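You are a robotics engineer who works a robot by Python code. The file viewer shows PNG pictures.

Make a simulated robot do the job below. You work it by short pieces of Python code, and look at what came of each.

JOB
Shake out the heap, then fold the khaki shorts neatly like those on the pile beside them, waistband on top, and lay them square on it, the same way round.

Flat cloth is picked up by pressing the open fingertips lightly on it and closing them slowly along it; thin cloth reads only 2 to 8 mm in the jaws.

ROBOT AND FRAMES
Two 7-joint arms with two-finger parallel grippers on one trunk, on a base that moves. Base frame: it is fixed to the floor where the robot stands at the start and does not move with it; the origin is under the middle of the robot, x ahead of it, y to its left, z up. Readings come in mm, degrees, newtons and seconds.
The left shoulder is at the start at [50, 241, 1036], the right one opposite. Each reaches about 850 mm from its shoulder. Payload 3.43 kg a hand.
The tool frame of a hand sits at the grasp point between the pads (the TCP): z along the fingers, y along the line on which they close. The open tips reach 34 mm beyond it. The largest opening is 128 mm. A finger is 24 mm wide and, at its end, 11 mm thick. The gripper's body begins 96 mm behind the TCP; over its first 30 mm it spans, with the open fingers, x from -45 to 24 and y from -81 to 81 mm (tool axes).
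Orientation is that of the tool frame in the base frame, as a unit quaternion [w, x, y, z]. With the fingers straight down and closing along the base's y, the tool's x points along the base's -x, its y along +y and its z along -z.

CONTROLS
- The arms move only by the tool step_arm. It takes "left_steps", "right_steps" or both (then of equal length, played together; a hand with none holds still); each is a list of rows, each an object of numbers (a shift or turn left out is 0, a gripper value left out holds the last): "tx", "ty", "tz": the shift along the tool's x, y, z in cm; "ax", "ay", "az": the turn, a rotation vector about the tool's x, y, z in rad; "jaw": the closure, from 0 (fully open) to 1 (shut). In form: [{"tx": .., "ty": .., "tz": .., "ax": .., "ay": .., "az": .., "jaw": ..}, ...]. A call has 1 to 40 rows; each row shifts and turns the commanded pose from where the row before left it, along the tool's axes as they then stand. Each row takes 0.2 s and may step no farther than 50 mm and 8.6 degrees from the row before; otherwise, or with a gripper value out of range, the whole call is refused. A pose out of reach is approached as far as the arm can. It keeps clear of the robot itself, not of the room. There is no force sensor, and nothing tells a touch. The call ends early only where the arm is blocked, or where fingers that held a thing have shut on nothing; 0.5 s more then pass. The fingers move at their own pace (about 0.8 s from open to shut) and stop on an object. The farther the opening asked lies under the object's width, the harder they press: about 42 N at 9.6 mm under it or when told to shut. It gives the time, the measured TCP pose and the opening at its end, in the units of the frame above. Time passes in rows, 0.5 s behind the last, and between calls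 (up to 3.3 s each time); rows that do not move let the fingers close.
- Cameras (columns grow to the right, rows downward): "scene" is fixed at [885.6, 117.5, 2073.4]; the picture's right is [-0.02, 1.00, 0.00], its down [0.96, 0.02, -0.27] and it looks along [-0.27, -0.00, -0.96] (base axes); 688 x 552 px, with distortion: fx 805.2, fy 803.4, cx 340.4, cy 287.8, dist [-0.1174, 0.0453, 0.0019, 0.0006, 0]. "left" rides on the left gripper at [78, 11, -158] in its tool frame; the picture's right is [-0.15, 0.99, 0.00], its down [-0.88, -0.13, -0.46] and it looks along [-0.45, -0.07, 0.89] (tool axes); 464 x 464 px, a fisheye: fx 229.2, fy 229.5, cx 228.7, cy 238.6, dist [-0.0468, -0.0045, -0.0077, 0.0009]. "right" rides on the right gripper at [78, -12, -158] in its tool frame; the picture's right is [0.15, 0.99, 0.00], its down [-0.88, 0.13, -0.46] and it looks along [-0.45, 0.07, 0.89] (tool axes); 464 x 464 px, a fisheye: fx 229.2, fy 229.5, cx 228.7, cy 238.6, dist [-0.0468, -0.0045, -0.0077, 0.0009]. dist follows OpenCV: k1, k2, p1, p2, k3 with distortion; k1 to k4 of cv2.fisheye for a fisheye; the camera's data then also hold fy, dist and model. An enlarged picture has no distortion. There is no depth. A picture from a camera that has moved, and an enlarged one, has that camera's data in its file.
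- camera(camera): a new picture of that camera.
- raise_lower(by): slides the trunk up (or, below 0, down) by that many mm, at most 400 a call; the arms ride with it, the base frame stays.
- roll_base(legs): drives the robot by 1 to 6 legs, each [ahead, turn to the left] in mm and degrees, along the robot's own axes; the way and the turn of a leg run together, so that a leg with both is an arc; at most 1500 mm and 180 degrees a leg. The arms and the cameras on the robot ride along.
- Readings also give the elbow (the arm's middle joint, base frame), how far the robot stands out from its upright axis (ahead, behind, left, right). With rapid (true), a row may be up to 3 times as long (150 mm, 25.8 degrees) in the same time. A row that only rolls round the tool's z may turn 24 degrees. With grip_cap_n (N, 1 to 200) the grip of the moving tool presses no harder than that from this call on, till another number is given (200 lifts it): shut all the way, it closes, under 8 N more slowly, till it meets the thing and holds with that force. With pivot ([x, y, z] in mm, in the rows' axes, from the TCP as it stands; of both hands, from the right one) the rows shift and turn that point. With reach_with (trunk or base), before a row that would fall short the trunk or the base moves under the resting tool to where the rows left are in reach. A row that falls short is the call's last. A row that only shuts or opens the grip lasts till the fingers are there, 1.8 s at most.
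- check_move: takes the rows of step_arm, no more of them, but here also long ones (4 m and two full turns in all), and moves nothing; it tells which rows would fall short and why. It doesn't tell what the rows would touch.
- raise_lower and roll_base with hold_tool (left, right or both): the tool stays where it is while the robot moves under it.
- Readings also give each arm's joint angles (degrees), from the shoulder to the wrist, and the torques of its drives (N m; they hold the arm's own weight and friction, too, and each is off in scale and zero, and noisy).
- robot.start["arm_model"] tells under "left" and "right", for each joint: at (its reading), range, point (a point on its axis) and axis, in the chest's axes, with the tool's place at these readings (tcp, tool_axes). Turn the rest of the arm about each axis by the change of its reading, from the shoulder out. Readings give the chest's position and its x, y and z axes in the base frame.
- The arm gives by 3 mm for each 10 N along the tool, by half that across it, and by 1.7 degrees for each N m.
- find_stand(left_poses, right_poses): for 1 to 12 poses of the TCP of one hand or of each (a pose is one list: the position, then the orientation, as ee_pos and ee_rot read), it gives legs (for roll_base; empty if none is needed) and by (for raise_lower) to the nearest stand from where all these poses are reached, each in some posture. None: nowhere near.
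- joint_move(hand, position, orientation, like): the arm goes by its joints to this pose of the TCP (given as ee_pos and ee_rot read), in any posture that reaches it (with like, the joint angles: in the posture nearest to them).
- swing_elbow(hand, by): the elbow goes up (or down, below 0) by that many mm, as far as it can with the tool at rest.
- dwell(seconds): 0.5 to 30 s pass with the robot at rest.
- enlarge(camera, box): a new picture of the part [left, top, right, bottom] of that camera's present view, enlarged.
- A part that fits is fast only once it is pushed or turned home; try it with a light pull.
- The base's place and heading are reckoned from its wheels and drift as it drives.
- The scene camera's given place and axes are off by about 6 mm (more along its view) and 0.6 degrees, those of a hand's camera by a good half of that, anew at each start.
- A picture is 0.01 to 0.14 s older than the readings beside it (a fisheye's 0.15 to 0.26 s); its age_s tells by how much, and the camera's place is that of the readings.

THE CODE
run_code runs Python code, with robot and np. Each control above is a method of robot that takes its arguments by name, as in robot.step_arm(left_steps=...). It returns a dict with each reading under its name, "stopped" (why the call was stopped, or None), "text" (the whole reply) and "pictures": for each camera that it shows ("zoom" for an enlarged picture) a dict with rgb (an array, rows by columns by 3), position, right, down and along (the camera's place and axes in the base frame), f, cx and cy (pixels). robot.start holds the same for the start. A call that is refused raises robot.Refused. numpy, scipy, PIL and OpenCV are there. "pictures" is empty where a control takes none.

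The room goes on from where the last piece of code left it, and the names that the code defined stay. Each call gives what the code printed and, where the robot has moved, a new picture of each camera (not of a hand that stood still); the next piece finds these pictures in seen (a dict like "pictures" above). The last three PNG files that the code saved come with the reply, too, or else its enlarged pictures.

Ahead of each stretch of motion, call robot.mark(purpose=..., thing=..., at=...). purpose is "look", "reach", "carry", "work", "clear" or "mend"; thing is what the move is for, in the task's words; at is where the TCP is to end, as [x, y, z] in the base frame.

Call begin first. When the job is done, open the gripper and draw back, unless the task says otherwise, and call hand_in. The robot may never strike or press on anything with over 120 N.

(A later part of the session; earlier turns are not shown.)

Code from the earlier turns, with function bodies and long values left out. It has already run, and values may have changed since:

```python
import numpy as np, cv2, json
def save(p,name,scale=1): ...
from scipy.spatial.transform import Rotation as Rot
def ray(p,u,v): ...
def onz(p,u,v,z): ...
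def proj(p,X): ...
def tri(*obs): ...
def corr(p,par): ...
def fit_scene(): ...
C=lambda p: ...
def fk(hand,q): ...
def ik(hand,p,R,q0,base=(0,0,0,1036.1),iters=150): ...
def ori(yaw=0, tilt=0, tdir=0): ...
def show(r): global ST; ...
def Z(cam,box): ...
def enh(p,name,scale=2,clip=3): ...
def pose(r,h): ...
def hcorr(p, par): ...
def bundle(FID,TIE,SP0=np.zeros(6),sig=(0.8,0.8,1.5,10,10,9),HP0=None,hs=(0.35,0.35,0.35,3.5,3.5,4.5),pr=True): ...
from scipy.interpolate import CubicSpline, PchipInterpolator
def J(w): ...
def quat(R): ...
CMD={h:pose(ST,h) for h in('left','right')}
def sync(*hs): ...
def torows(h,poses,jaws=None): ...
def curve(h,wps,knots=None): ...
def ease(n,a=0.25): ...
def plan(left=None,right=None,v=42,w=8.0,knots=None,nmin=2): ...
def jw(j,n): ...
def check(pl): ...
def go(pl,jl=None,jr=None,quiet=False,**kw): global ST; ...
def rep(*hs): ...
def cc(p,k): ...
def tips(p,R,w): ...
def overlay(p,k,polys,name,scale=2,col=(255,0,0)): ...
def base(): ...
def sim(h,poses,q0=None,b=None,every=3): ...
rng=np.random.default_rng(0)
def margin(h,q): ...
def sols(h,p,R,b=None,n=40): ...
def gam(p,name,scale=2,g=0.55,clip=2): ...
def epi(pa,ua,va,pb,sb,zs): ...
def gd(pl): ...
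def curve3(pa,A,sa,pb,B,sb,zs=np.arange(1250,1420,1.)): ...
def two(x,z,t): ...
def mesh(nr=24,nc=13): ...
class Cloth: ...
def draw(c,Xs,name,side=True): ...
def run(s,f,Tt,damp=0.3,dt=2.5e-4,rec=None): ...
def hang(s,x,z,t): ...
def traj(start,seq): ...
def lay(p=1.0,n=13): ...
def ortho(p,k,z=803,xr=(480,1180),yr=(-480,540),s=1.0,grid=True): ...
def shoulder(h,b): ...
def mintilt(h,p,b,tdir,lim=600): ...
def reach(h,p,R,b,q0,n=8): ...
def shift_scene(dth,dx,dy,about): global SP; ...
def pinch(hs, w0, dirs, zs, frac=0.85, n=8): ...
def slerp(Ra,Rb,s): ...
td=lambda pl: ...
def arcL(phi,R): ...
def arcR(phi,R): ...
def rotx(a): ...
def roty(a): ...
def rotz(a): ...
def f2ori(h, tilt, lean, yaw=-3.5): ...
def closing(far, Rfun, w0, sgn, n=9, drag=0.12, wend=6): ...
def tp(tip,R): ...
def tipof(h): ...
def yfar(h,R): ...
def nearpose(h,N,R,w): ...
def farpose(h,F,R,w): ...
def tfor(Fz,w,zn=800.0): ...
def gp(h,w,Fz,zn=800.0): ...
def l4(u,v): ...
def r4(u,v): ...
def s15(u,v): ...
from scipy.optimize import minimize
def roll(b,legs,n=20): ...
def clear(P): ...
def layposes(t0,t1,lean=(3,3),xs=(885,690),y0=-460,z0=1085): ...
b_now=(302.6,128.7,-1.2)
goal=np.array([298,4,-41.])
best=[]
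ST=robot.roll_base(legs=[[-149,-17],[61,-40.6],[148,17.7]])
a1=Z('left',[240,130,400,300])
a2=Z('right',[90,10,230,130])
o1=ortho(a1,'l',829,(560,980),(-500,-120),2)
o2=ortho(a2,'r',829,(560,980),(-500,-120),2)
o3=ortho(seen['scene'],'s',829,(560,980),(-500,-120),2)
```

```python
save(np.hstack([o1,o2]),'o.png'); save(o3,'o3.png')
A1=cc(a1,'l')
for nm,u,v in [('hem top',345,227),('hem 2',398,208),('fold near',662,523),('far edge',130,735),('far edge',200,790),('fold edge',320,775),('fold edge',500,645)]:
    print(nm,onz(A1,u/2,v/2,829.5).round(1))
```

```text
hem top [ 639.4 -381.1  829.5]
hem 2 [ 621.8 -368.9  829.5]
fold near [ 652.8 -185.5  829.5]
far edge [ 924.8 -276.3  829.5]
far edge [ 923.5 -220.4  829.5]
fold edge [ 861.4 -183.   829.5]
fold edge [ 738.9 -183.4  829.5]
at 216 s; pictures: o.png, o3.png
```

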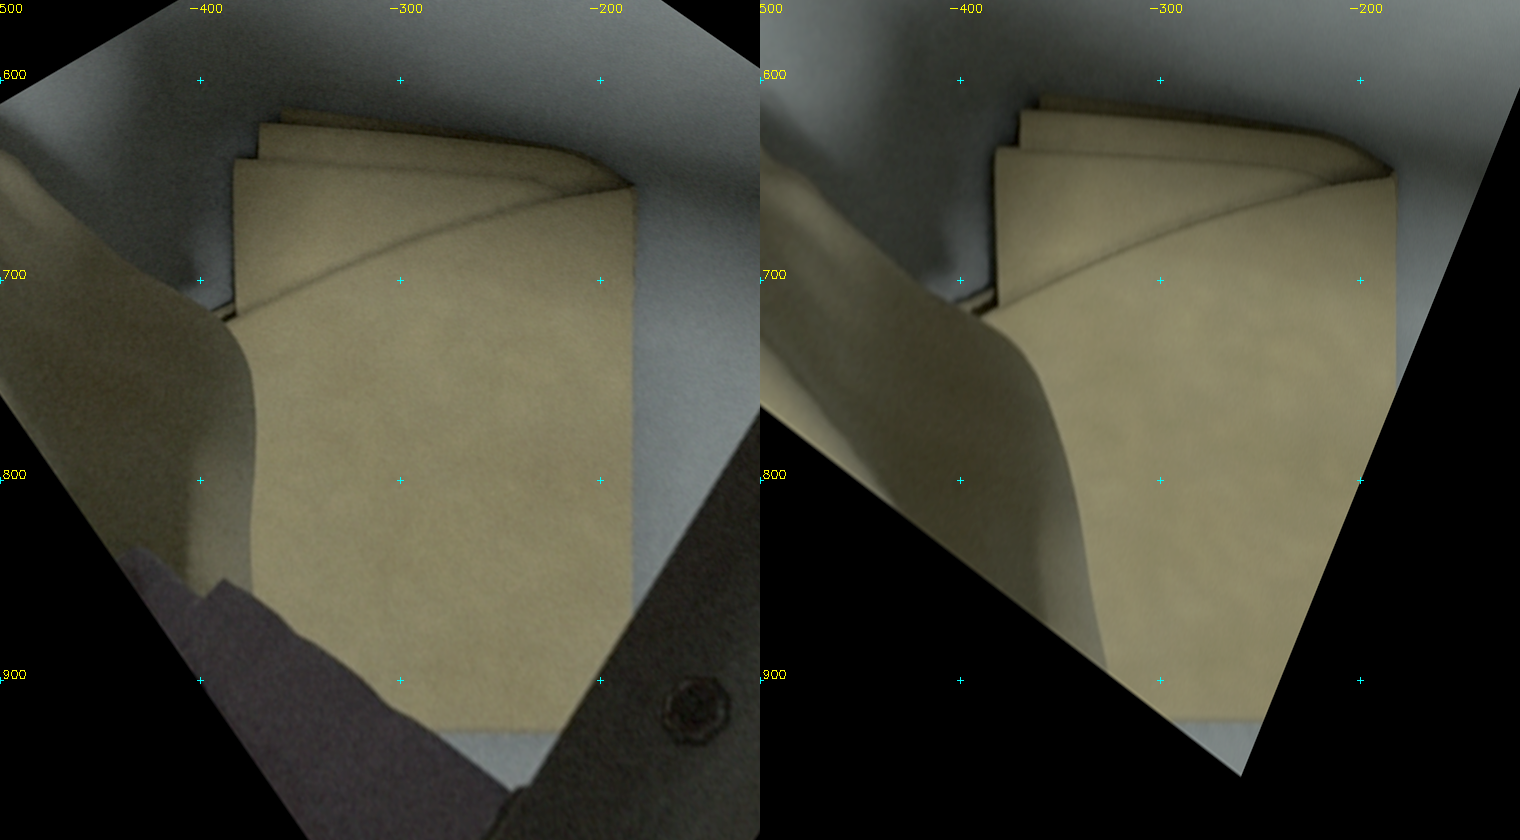

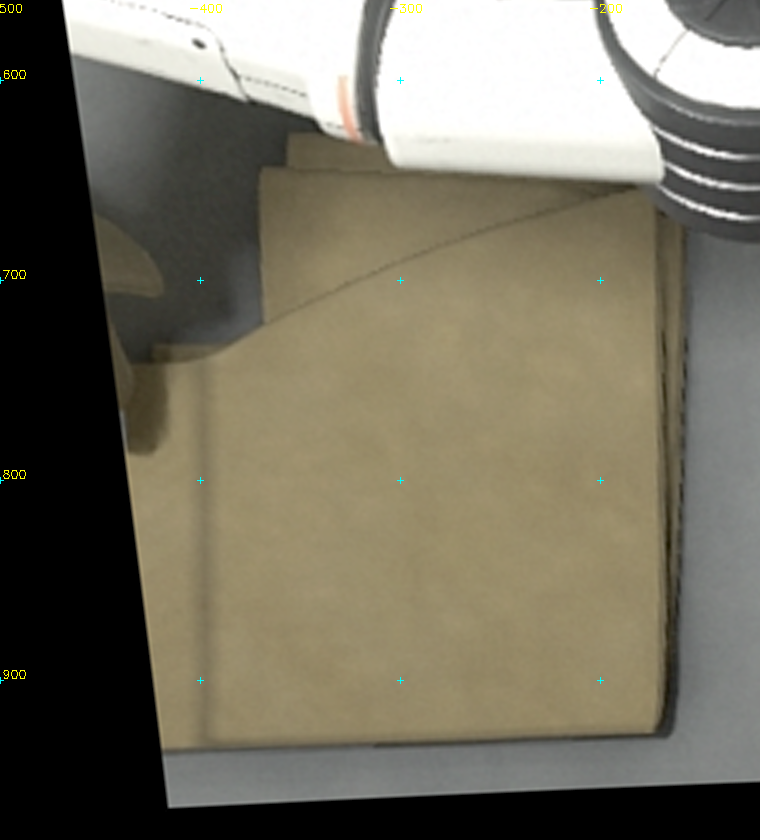

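```python
shift_scene(-0.55,-6,-11.5,(780,-280))
TL,TR=tipof('left'),tipof('right'); D=np.linalg.norm(TL-TR); mid0=(TL+TR)/2; d_=TL-TR
psi0=np.degrees(np.arctan2(d_[1],d_[0]))-90; print(TL,TR,D,psi0)
for h in('left','right'): print(h,np.degrees(Rot.from_matrix(CMD[h][1]@f2ori(h,22,3,psi0).T).as_rotvec()))
D=194.7
def pair(mid,psi,t):
    v=np.array([-np.sin(np.radians(psi)),np.cos(np.radians(psi)),0]); mid=np.array(mid,float)
    return {'left':tp(mid+v*D/2,f2ori('left',t,3,psi)),'right':tp(mid-v*D/2,f2ori('right',t,3,psi))}
def pairpath(keys,n,kn=None):
    K=np.array([list(k[0])+[k[1],k[2]] for k in keys],float)
    if kn is None:
        d=np.linalg.norm(np.diff(K*[1,1,1,3,2],axis=0),axis=1); kn=np.r_[0,np.cumsum(d)]/d.sum()
    f=PchipInterpolator(kn,K); P=[pair(k[:3],k[3],k[4]) for k in f(ease(n))]
    return {h:[p[h] for p in P] for h in('left','right')}
PSF=-89.4; XM=784.7
xm=lambda y:XM+(y+222)*-0.0105
sw=pairpath([(mid0,psi0,22),((725,-462,1110),(psi0+PSF)/2-3,31),((xm(-448),-448,1100),PSF,38)],11)
lay=pairpath([((xm(-448),-448,1100),PSF,38),((xm(-428),-428,1035),PSF,36),((xm(-388),-388,975),PSF,33),((xm(-305),-305,895),PSF,26),((xm(-222),-222,841),PSF,16)],16)
al={h:sw[h]+lay[h] for h in sw}; r=check(al)
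for h in al: sim(h,al[h],every=3)
print(td(al))
```

```text
[ 719.5 -413.2 1110. ] [ 577.9 -546.  1110.2] 194.20524339481238 -46.84475503522616
left [ 0.1  0.  -0.3]
right [-0.1  0.1 -0.4]
27 rows; every row is in reach
0 [112.0, 9.0, -99.0, 70.0, -84.0, 77.0, -35.0] e0.2
3 [109.0, 15.0, -97.0, 68.0, -85.0, 71.0, -55.0] e0.1
6 [103.0, 19.0, -92.0, 58.0, -81.0, 65.0, -84.0] e0.2
9 [98.0, 15.0, -85.0, 38.0, -73.0, 66.0, -115.0] e0.4
12 [95.0, 15.0, -85.0, 36.0, -73.0, 66.0, -119.0] e0.5
15 [90.0, 22.0, -87.0, 47.0, -75.0, 61.0, -116.0] e0.0
18 [86.0, 30.0, -91.0, 59.0, -78.0, 57.0, -113.0] e0.0
21 [83.0, 37.0, -94.0, 67.0, -80.0, 57.0, -111.0] e0.0
24 [82.0, 42.0, -98.0, 72.0, -83.0, 59.0, -110.0] e0.2
26 [81.0, 43.0, -99.0, 73.0, -84.0, 60.0, -109.0] e0.1
0 [114.0, 39.0, -98.0, 91.0, -89.0, 81.0, -34.0] e0.2
3 [115.0, 31.0, -101.0, 93.0, -95.0, 83.0, -11.0] e0.0
6 [115.0, 16.0, -103.0, 86.0, -98.0, 89.0, 9.0] e0.1
9 [113.0, -0.0, -106.0, 70.0, -99.0, 95.0, 20.0] e0.1
12 [111.0, -3.0, -107.0, 69.0, -100.0, 94.0, 23.0] e0.2
15 [105.0, -4.0, -109.0, 71.0, -101.0, 91.0, 29.0] e0.0
18 [99.0, -9.0, -110.0, 72.0, -102.0, 88.0, 36.0] e0.0
21 [92.0, -13.0, -110.0, 70.0, -102.0, 85.0, 41.0] e0.0
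24 [87.0, -17.0, -109.0, 67.0, -102.0, 82.0, 43.0] e0.3
26 [85.0, -18.0, -109.0, 67.0, -101.0, 81.0, 44.0] e0.1
[194, 194, 194, 194, 194, 194, 194, 194, 194, 194, 194, 194, 194, 194, 194, 194, 194, 194, 194, 194, 194, 194, 194, 194, 194, 194, 194]
at 216 s; pictures: scene
```

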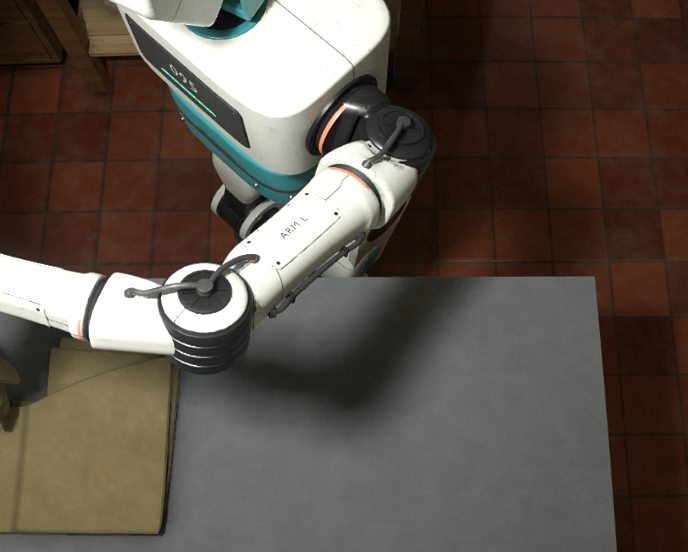

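```python
sw=pairpath([(mid0,psi0,22),((722,-455,1110),(psi0+PSF)/2-2,28),((xm(-432),-432,1102),PSF,34)],12)
r=check(sw)
if 'every row is in reach' in r['text']:
    go(sw)
```

```text
12 rows; every row is in reach
left pos [ 886.5 -411.7 1130.6] err [0.7 0.3 0.5] aerr 0.2 w 8.0 q [98.8, 12.4, -84.9, 30.9, -73.1, 72.2, -119.3] elbow [741.0, -29.0, 1270.0]
right pos [ 687.7 -413.8 1129.6] err [ 0.1  0.3 -0.5] aerr 0.2 w 9.8 q [112.6, -2.5, -103.7, 66.8, -96.4, 95.9, 20.1] elbow [389.0, -379.0, 1336.0]
t 219.9 chest [286.6, 3.0, 1221.3] base [284.2, 4.9, -43.2]
at 220 s; pictures: scene, right, left
```

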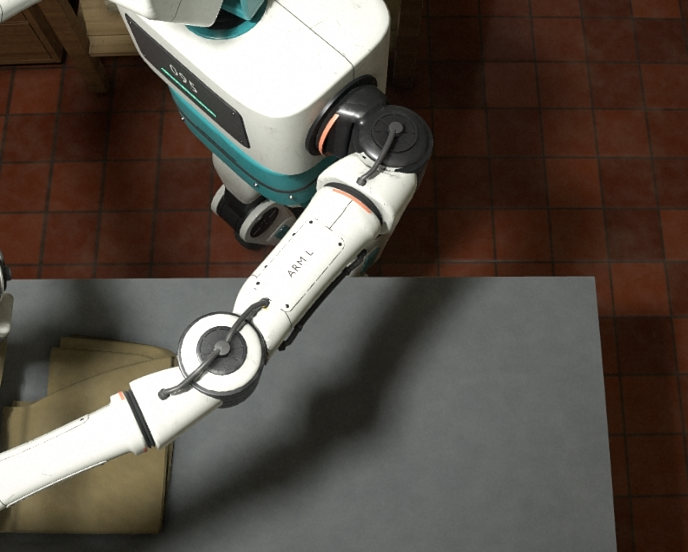

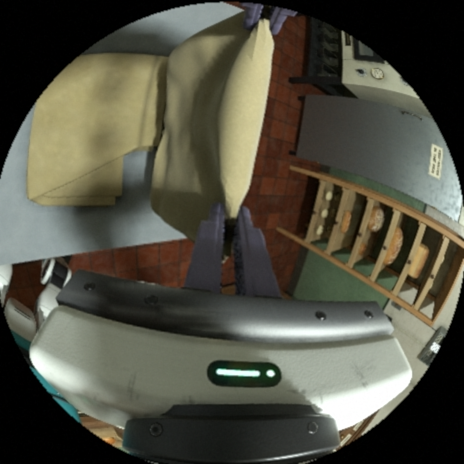

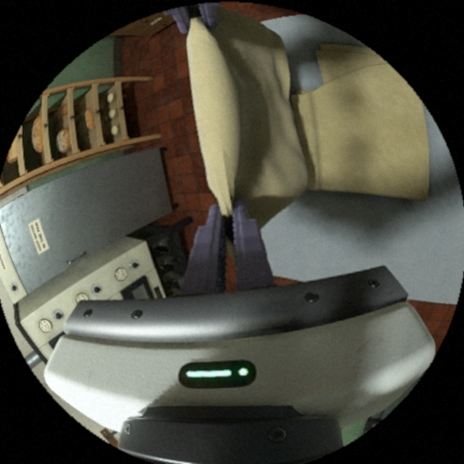

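```python
a1=Z('left',[230,20,440,240]); a2=Z('right',[20,40,230,250]); print(a1['f'],a2['f'])
PL={'l':seen['left'],'r':seen['right']}
o1=ortho(a1,'l',829,(560,980),(-520,-140),2); o2=ortho(a2,'r',829,(560,980),(-520,-140),2)
save(np.hstack([o1,o2]),'o.png'); gam(a1,'a.png',2,0.6); gam(a2,'b.png',2,0.6)
```

```text
215.4 208.8
at 221 s; pictures: o.png, a.png, b.png
```

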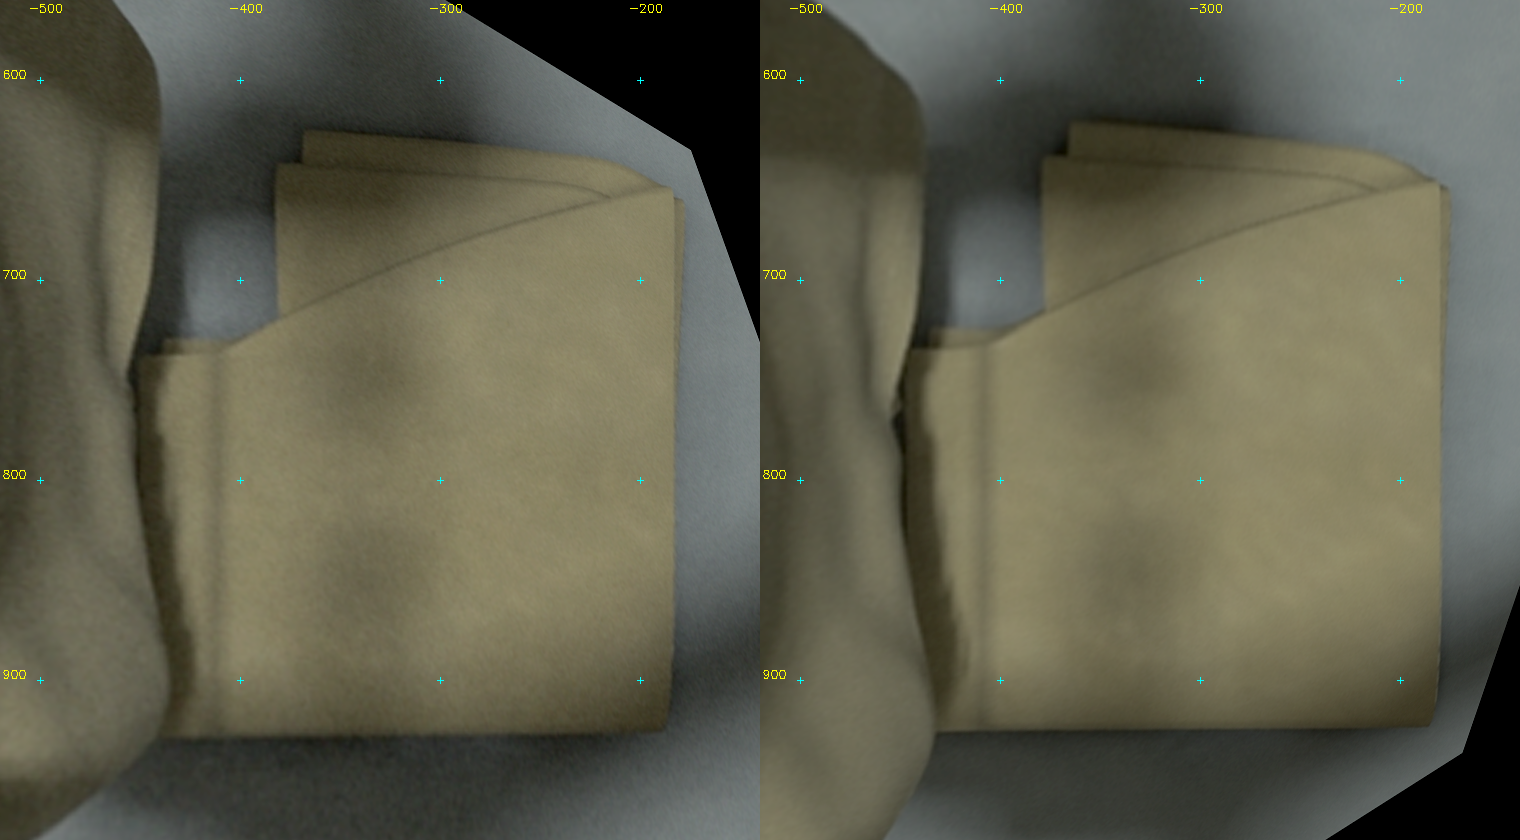

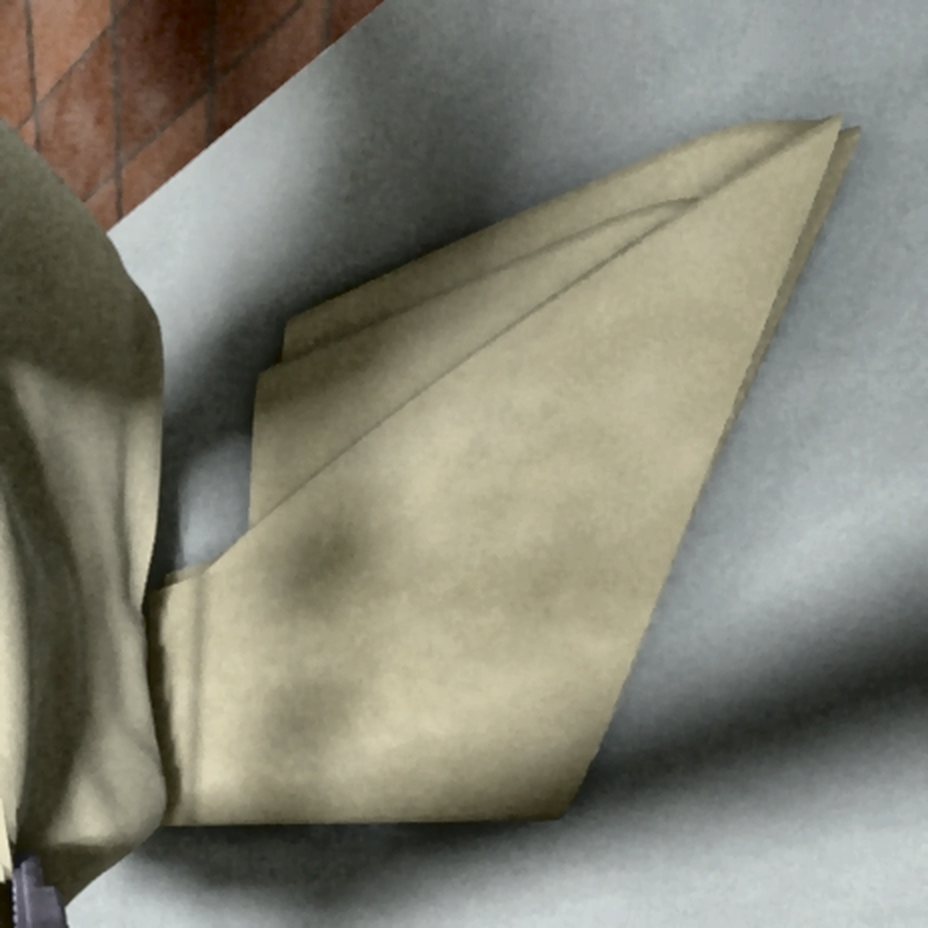

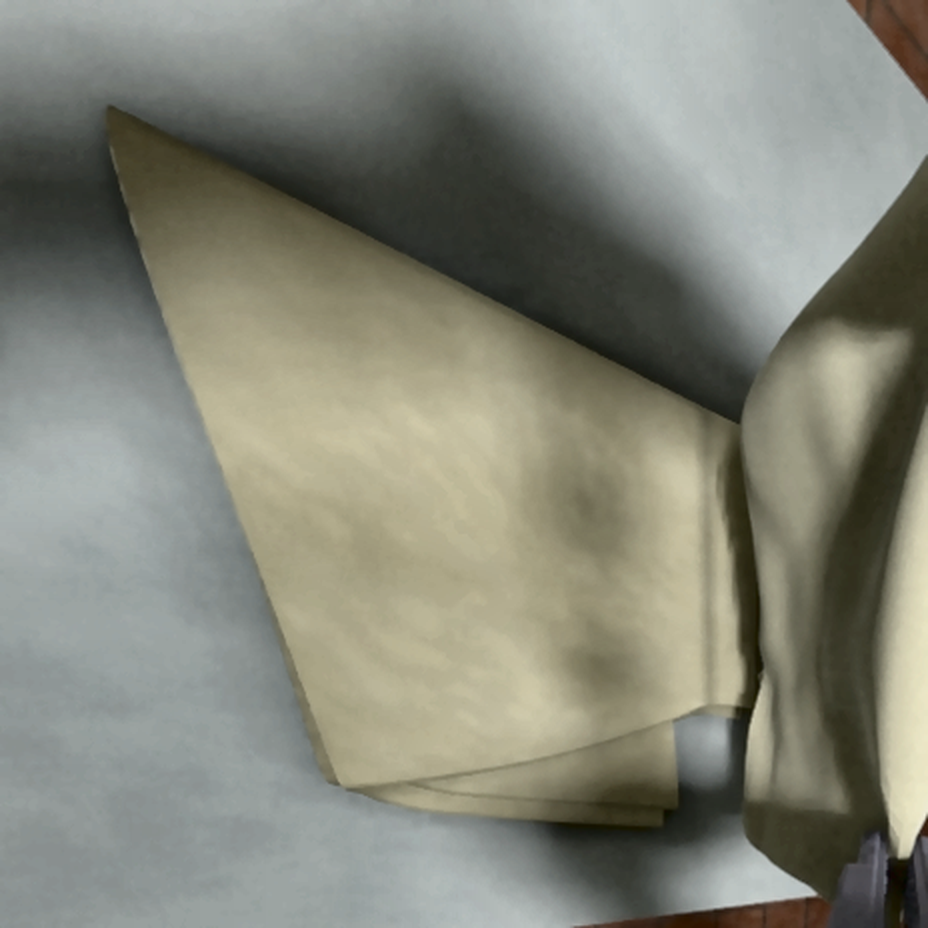

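```python
XM=786.5
midn=(tipof('left')+tipof('right'))/2
lay=pairpath([(midn,PSF,34),((xm(-422),-422,1035),PSF,33),((xm(-398),-398,985),PSF,32),((xm(-310),-310,913),PSF,27),((xm(-221),-221,842),PSF,18)],22)
r=check(lay)
if 'every row is in reach' in r['text']:
    robot.mark(purpose='carry',thing='folded khaki shorts, laid square on the pile',at=[float(v) for v in lay['left'][-1][0]])
    go(lay)
```

```text
22 rows; every row is in reach
left pos [ 885.8 -211.3  878.5] err [ 0.3 -1.8  4.2] aerr 0.6 w 8.0 q [80.7, 45.0, -97.5, 74.3, -83.2, 57.9, -110.2] elbow [796.0, 136.0, 1181.0]
right pos [ 687.6 -213.5  876.2] err [ 0.3 -2.   1.9] aerr 0.3 w 10.1 q [76.9, -17.5, -98.9, 65.1, -115.3, 90.3, 41.2] elbow [439.0, -318.0, 1153.0]
t 226.3 chest [285.8, 3.0, 1221.3] base [284.2, 4.8, -43.2]
at 226 s; pictures: scene, right, left
```

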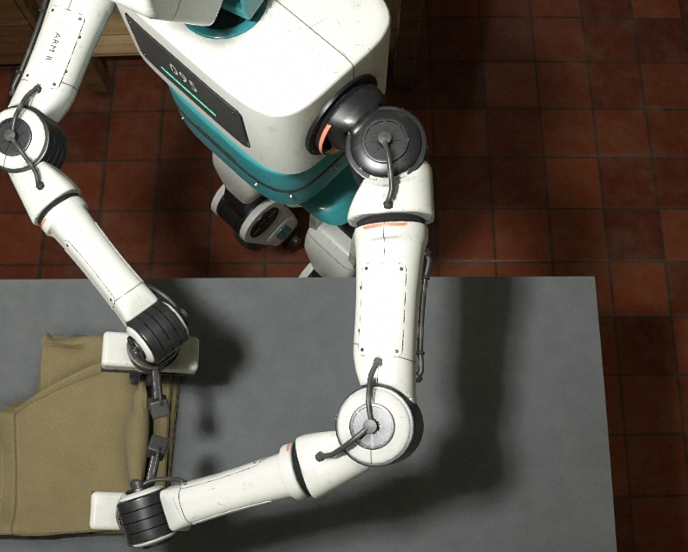

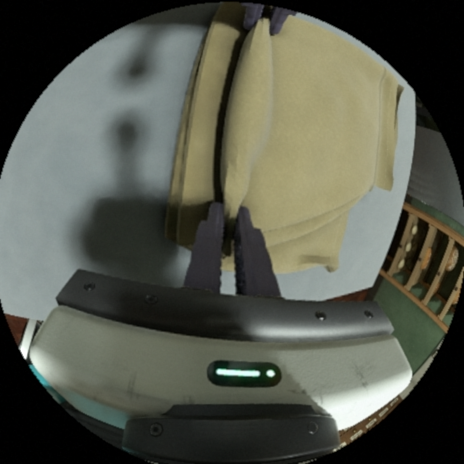

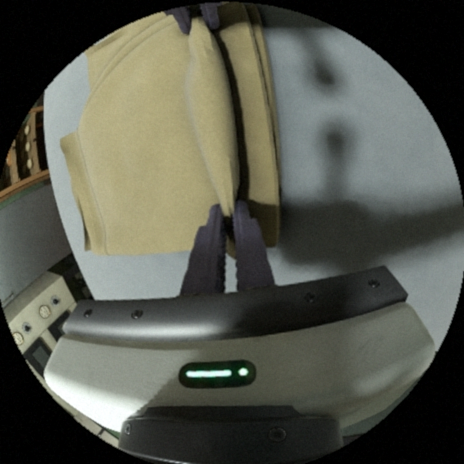

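```python
PILE=np.array([(652,-182),(925,-183),(927.5,-448),(735,-448),(733,-403),(717,-380),(640,-380),(641,-368),(623,-367),(636,-215)],float)
def drawpile(o,xr,yr,s):
    o=o.copy(); cv2.polylines(o,[np.round(np.c_[(PILE[:,1]-yr[0])*s,(PILE[:,0]-xr[0])*s]).astype(np.int32)],True,(255,0,0),1,cv2.LINE_AA); return o
xr,yr=(570,980),(-520,-130)
a3=Z('scene',[0,310,230,552])
os_=[drawpile(ortho(p,k,838,xr,yr,2),xr,yr,2) for p,k in((seen['left'],'l'),(seen['right'],'r'),(a3,'s'))]
save(np.hstack(os_[:2]),'o.png'); save(os_[2],'o3.png'); gam(a3,'c.png',1.5,0.7)
```

```text
at 230 s; pictures: o.png, o3.png, c.png
```

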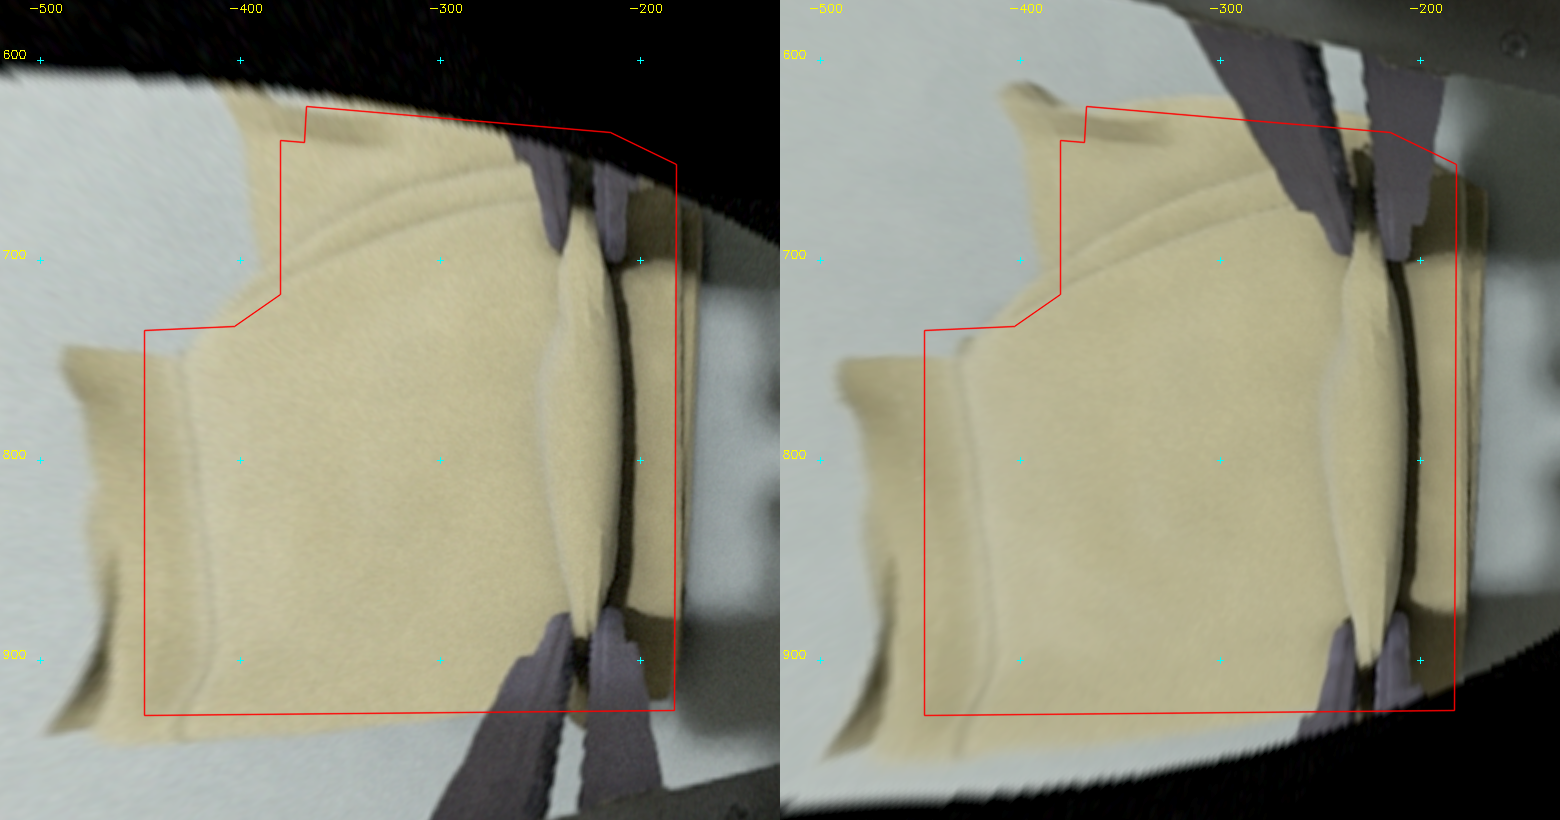

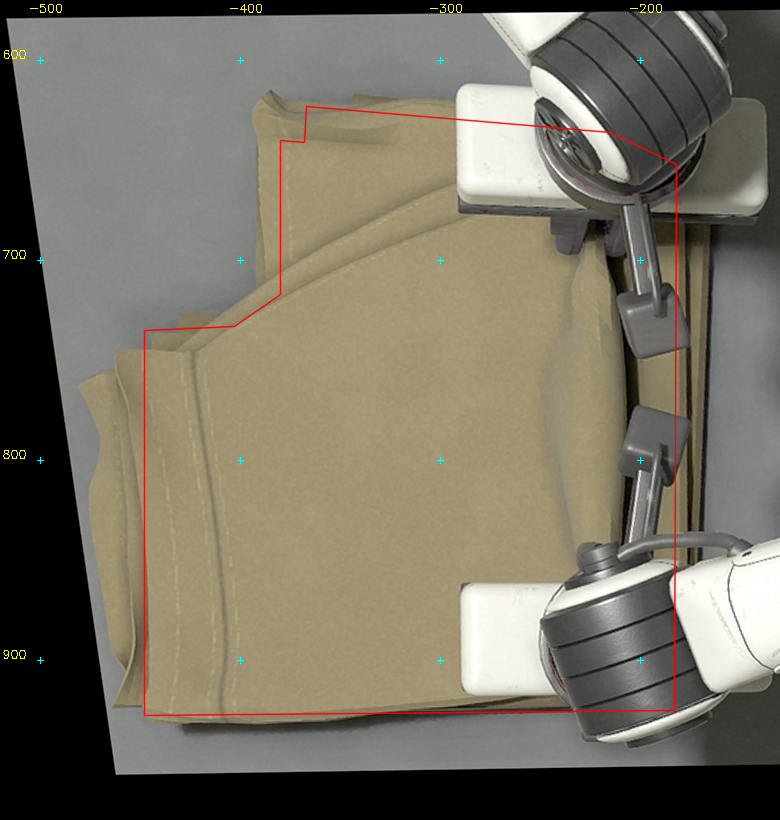

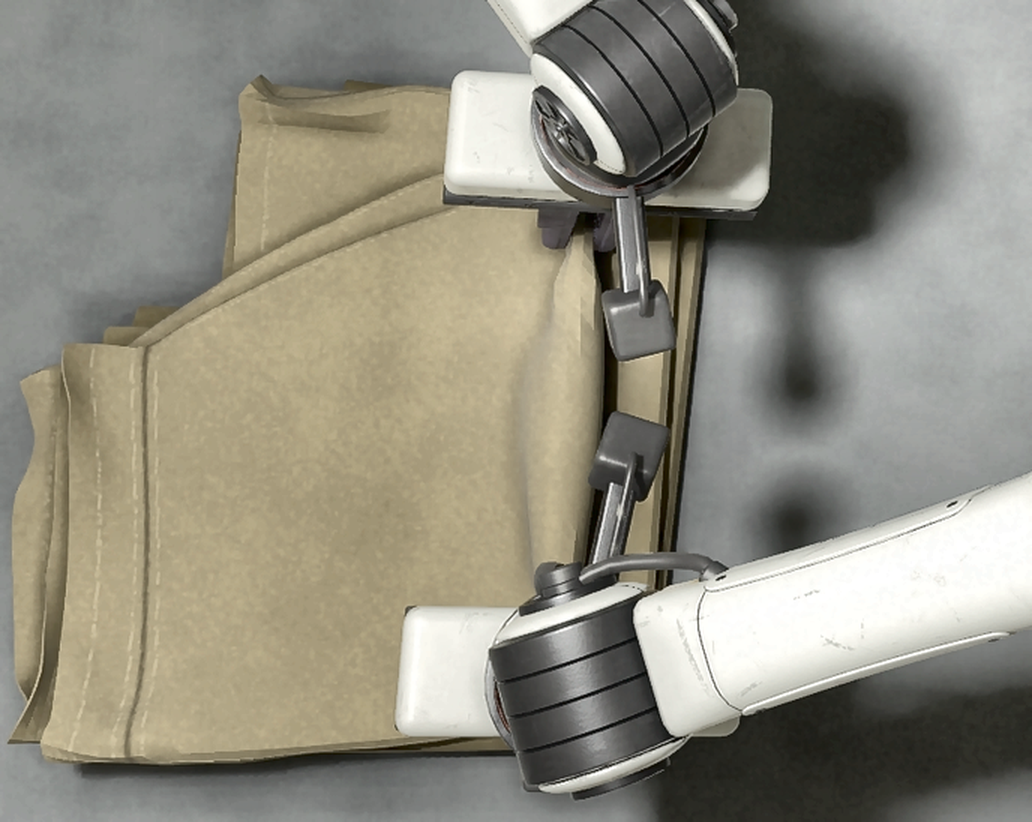

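```python
UF=np.array([np.cos(np.radians(PSF)),np.sin(np.radians(PSF)),0])
RQ={'left':lambda t:f2ori('left',t,3,PSF),'right':lambda t:f2ori('right',t,3,PSF)}
def yf(R):
    y=R[:,1]; return y if y@UF>0 else -y
def fpose(F,R,w): return tp(np.array(F,float)-yf(R)*w/2,R)
FF={h:tipof(h)+yf(CMD[h][1])*4.5 for h in RQ}; print(FF)
dz={'left':5.,'right':3.5}
seq=[(3,0.8,18,9,None),(7,1,17,9,None),(9,1,16,9,16),(9,1,13,11,28),(9,1,9,20,40),(9,1,5,32,52),(9,1.1,2,44,62),(9,1.2,0,55,62),(9,1.3,0,62,62)]
pl={h:[fpose(FF[h]-UF*dy+[0,0,dz[h]*k],RQ[h](t),w) for dy,k,t,w,wc in seq] for h in RQ}
js=[1.0 if wc is None else J(wc) for *_,wc in seq]
for h in pl: print([[round(float(t[:,2].min()),1) for t in tips(p,R,s_[3])] for (p,R),s_ in zip(pl[h],seq)])
r=check(pl)
if 'every row is in reach' in r['text']:
    robot.mark(purpose='clear',thing='folded khaki shorts: let the fold edge drop on the pile',at=[float(v) for v in pl['left'][-1][0]])
    go(pl,jl=js,jr=js)
    a1=Z('left',[160,120,330,290]); gam(a1,'a.png',1.5,0.55)
    a2=Z('right',[140,120,310,290]); gam(a2,'b.png',1.5,0.55)
```

```text
{'left': array([ 883.9, -224.3,  843.4]), 'right': array([ 689.2, -226.3,  843.4])}
[[846.8, 840.6], [847.8, 841.9], [847.8, 842.3], [847.8, 842.8], [847.8, 842.9], [847.8, 844.0], [848.3, 846.3], [848.8, 848.8], [849.3, 849.3]]
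[[839.4, 845.6], [840.4, 846.3], [840.8, 846.3], [841.3, 846.3], [841.4, 846.3], [842.5, 846.3], [844.7, 846.6], [847.0, 847.0], [847.3, 847.3]]
9 rows; right hand would fall short: row 1 (row 1: the arm would meet the robot's body; short by 4.0 mm and 0.0 degrees; another posture of the arm reaches the last pose; with reach_with the robot looks for a place from which the rows are in reach)
at 232 s; pictures: scene
```

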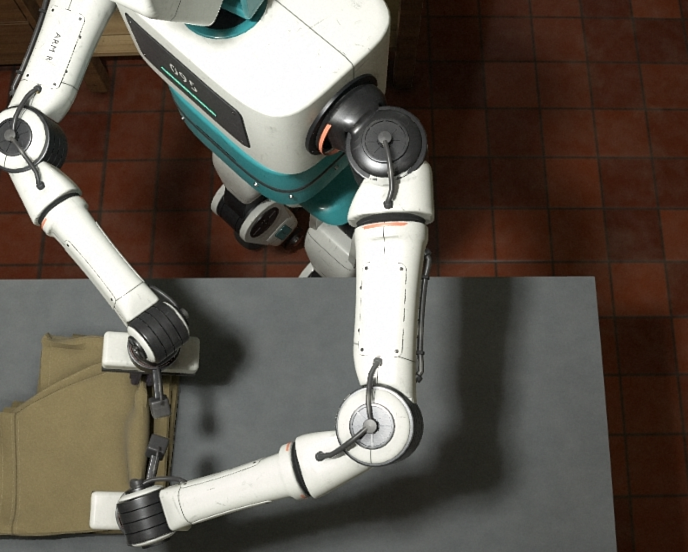

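```python
seq=[(3,0.8,15,9,None),(7,1,12,9,None),(9,1,10,9,16),(9,1,8,11,28),(9,1,5,20,40),(9,1,2,32,52),(9,1.1,0,44,62),(9,1.2,-1.5,55,62),(9,1.3,-2,62,62)]
pl={h:[fpose(FF[h]-UF*dy+[0,0,dz[h]*k],RQ[h](t),w) for dy,k,t,w,wc in seq] for h in RQ}
js=[1.0 if wc is None else J(wc) for *_,wc in seq]
r=check(pl)
if 'every row is in reach' in r['text']:
    robot.mark(purpose='clear',thing='folded khaki shorts: let the fold edge drop on the pile',at=[float(v) for v in pl['left'][-1][0]])
    go(pl,jl=js,jr=js)
    a1=Z('left',[160,120,330,290]); gam(a1,'a.png',1.5,0.55)
    a2=Z('right',[140,120,310,290]); gam(a2,'b.png',1.5,0.55)
```

```text
9 rows; every row is in reach
left pos [ 885.7 -185.   885.5] err [0.4 0.4 0.6] aerr 0.2 w 61.6 q [85.8, 34.1, -102.7, 63.1, -84.0, 78.0, -107.6] elbow [789.9, 77.0, 1197.0]
right pos [ 687.  -187.7  883.1] err [-0.  -0.2  0.1] aerr 0.3 w 61.9 q [73.8, -9.8, -89.2, 68.4, -106.3, 83.7, 34.5] elbow [418.0, -353.0, 1137.0]
t 235.1 chest [286.3, 3.2, 1221.2] base [284.1, 4.9, -43.2]
at 235 s; pictures: scene, right, left, a.png, b.png
```

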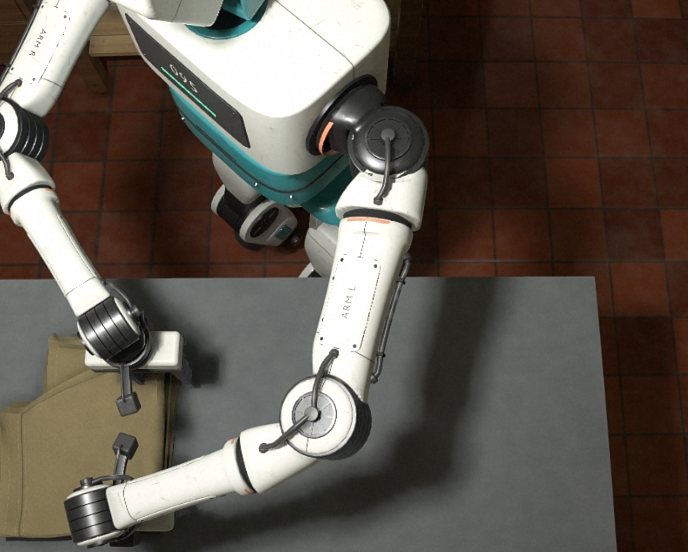

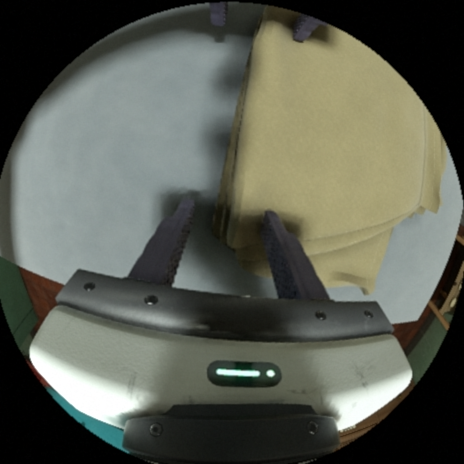

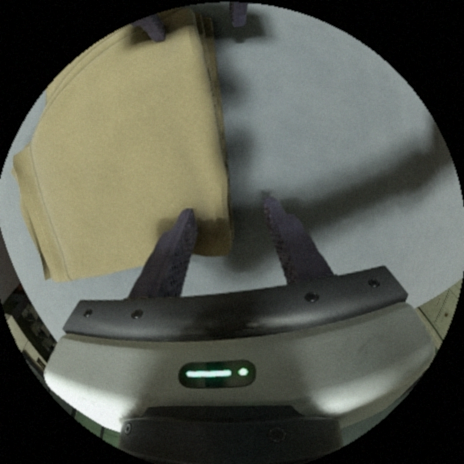

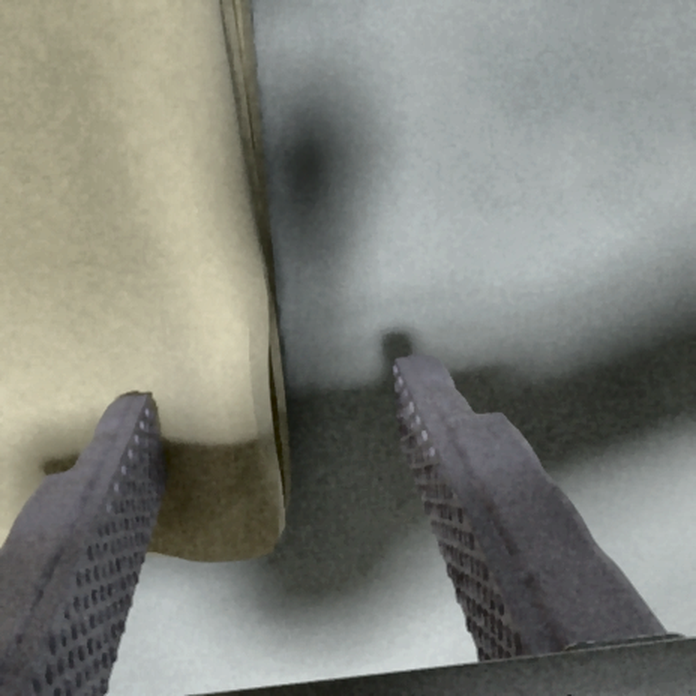

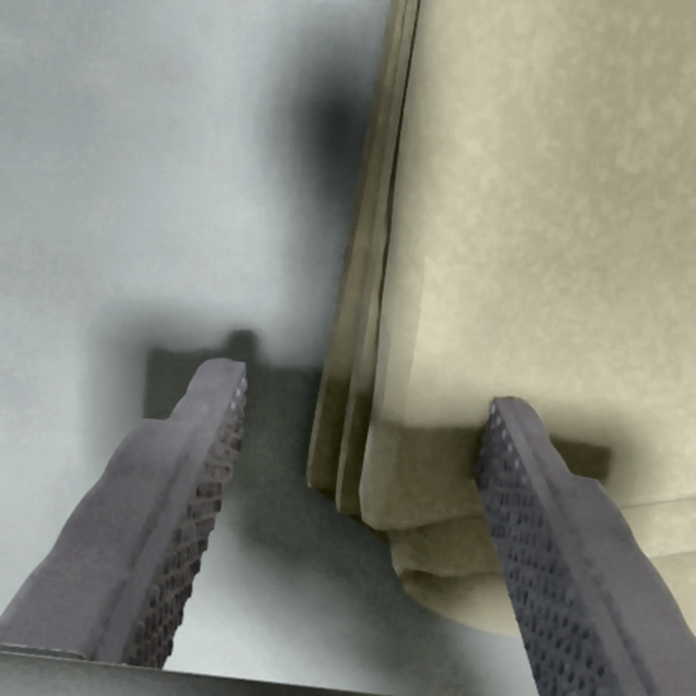

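```python
TL,TR=tipof('left'),tipof('right')
pl=plan(left=[tp(TL+[0,0,45],RQ['left'](-1)),tp((860,-150,985),f2ori('left',4,4,-80)),tp((800,-20,1040),f2ori('left',10,6,-55))],
        right=[tp(TR+[0,0,45],RQ['right'](-2)),tp((655,-235,985),f2ori('right',2,4,-80)),tp((560,-330,1040),f2ori('right',8,6,-60))],v=36)
r=check(pl)
print('cam dist',[int(np.linalg.norm(a+Ra@[78,11,-158]-b_-Rb@[78,-12,-158])) for (a,Ra),(b_,Rb) in zip(pl['left'],pl['right'])])
if 'every row is in reach' in r['text']:
    robot.mark(purpose='clear',thing='hands, clear of the pile',at=[float(v) for v in pl['left'][-1][0]])
    n=len(pl['left']); js=list(np.interp(np.arange(n),[0,2,n-2],[J(62),J(62),0.0]))
    go(pl,jl=js,jr=js)
```

```text
12 rows; every row is in reach
cam dist [59, 59, 59, 64, 79, 101, 126, 158, 198, 238, 268, 286]
left pos [ 799.7  -13.6 1073.8] err [ 0.2 -0.4  0.5] aerr 0.4 w 128.1 q [108.2, 81.7, -92.6, 120.6, -79.3, 90.0, -62.3] elbow [741.0, 323.0, 1240.0]
right pos [ 554.3 -327.8 1073.7] err [-0.3 -0.1  0.2] aerr 0.1 w 128.1 q [90.6, 25.7, -74.5, 109.7, -93.2, 100.1, 9.1] elbow [286.0, -489.0, 1228.0]
t 238.0 chest [286.5, 3.2, 1220.3] base [284.1, 4.9, -43.2]
at 238 s; pictures: scene, right, left
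```

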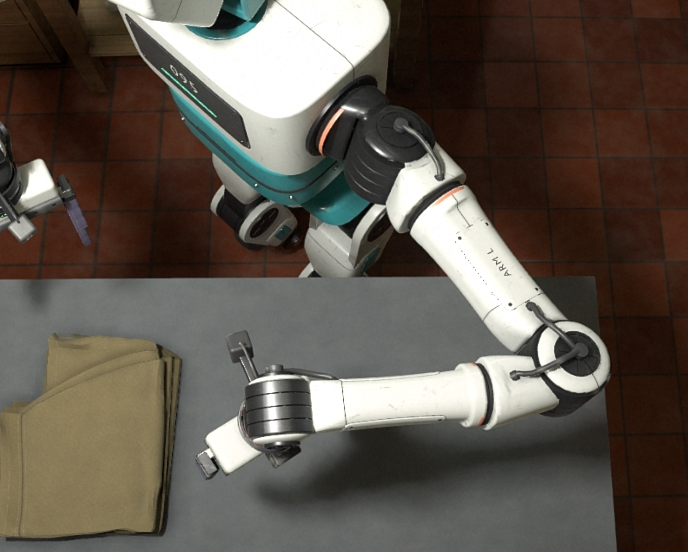

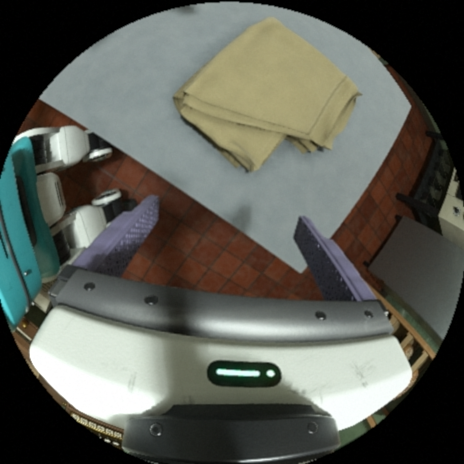

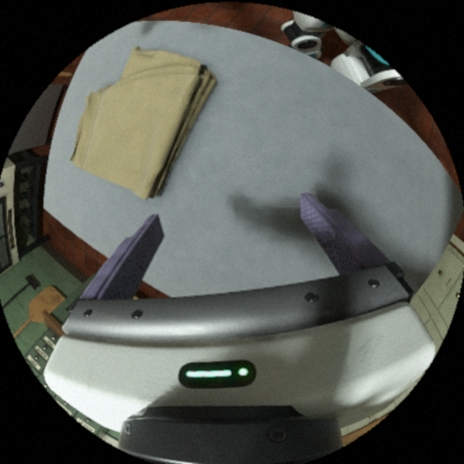

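```python
a3=Z('scene',[0,310,230,552]); gam(a3,'c.png',1.5,0.7)
a1=Z('left',[70,50,220,205]); gam(a1,'a.png',2,0.7)
a2=Z('right',[180,50,350,180]); gam(a2,'b.png',2,0.7); print(a1['f'],a2['f'])
```

```text
220.3 373.7
at 238 s; pictures: c.png, a.png, b.png
```

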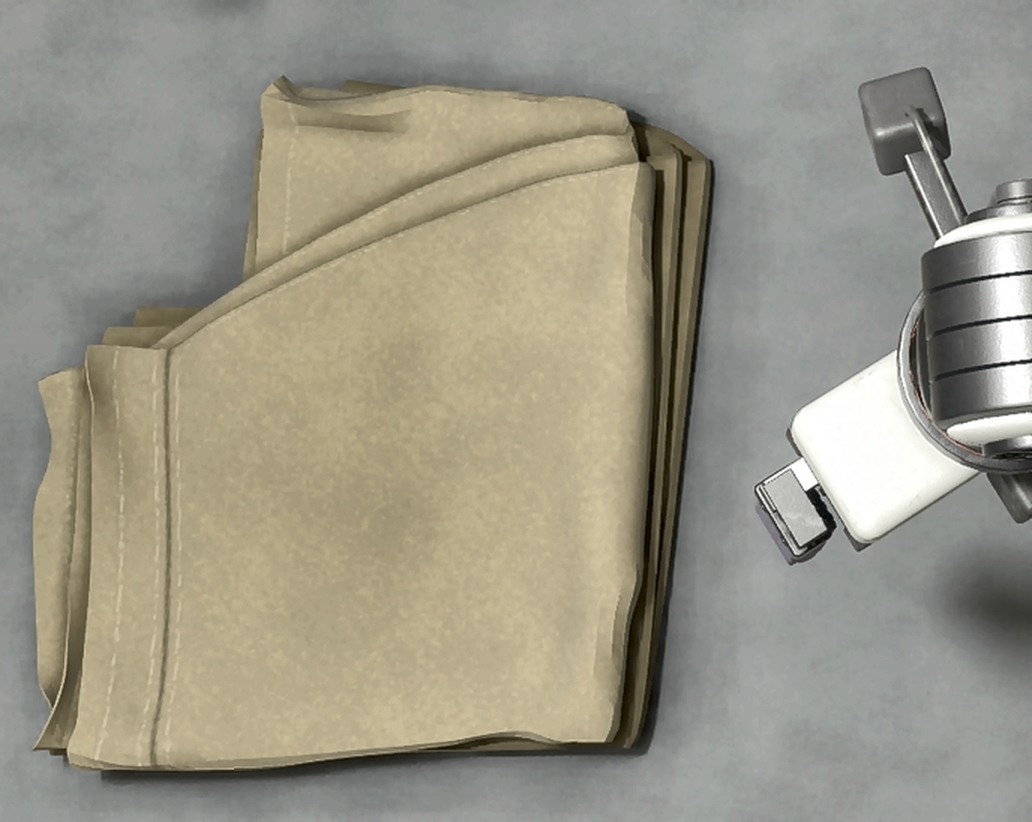

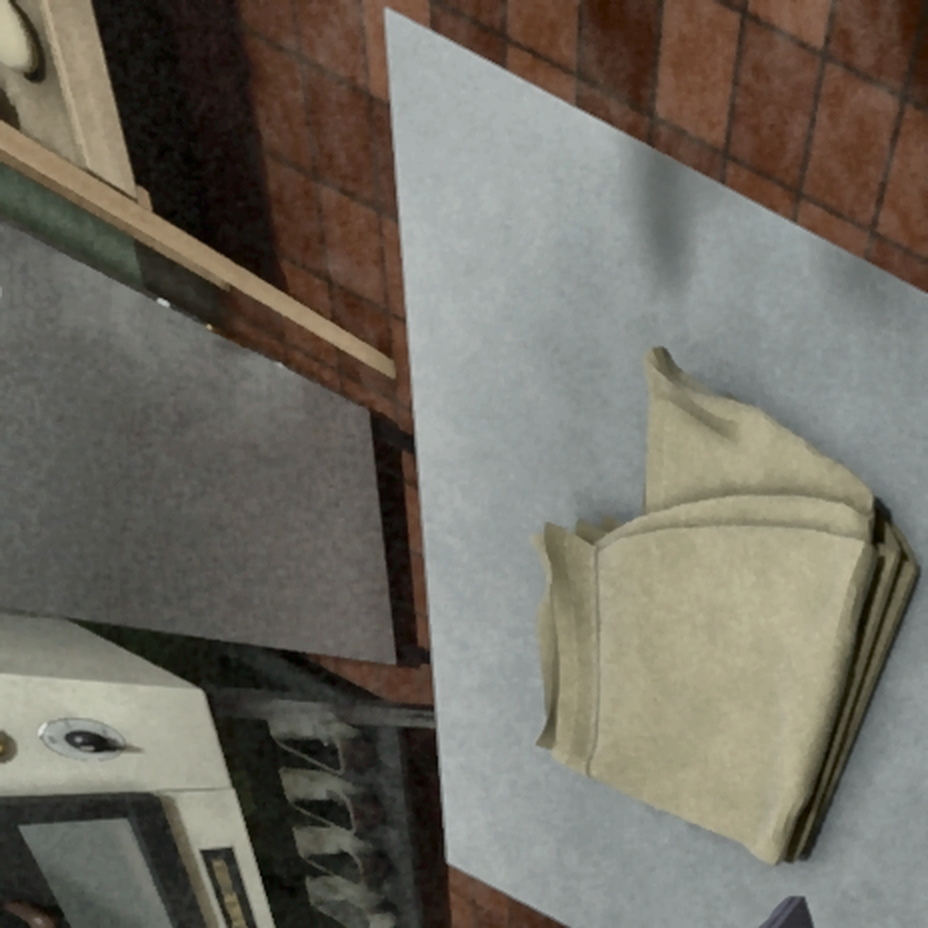

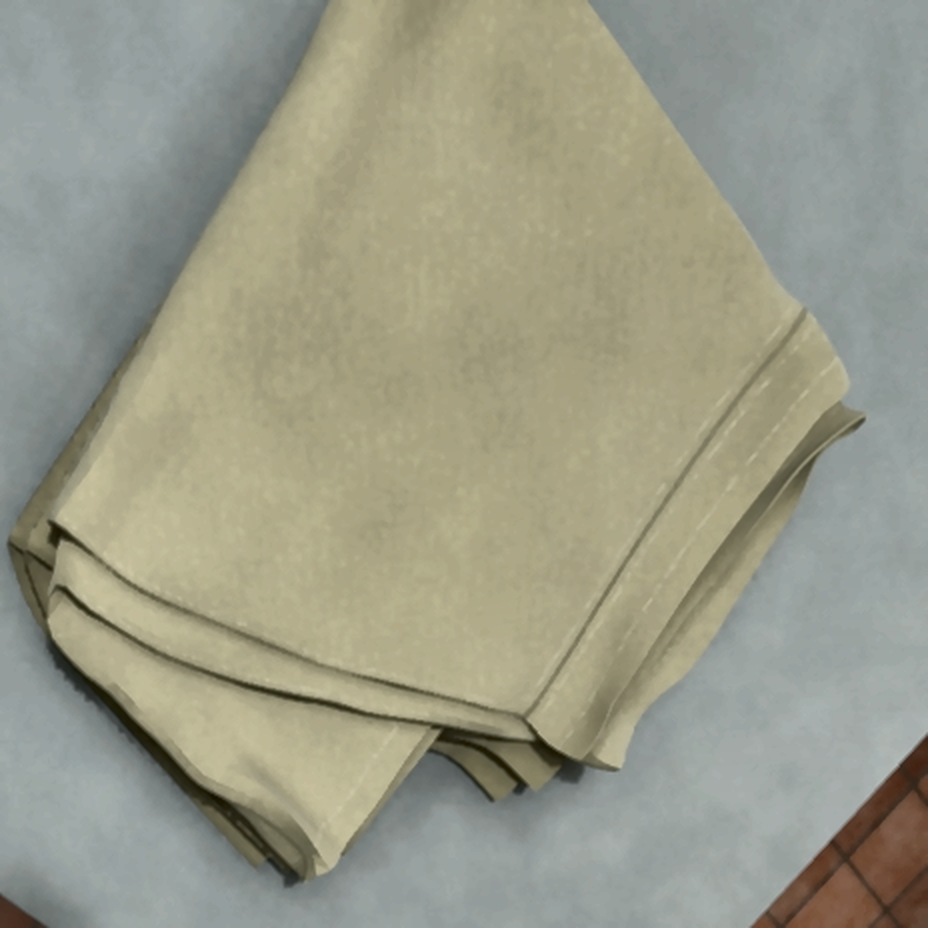

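```python
xr,yr=(570,980),(-520,-130)
os_=[drawpile(ortho(p,k,842,xr,yr,2),xr,yr,2) for p,k in((a1,'l'),(a2,'r'),(a3,'s'))]
save(np.hstack(os_[:2]),'o.png'); save(os_[2],'o3.png')
```

```text
at 238 s; pictures: o.png, o3.png
```

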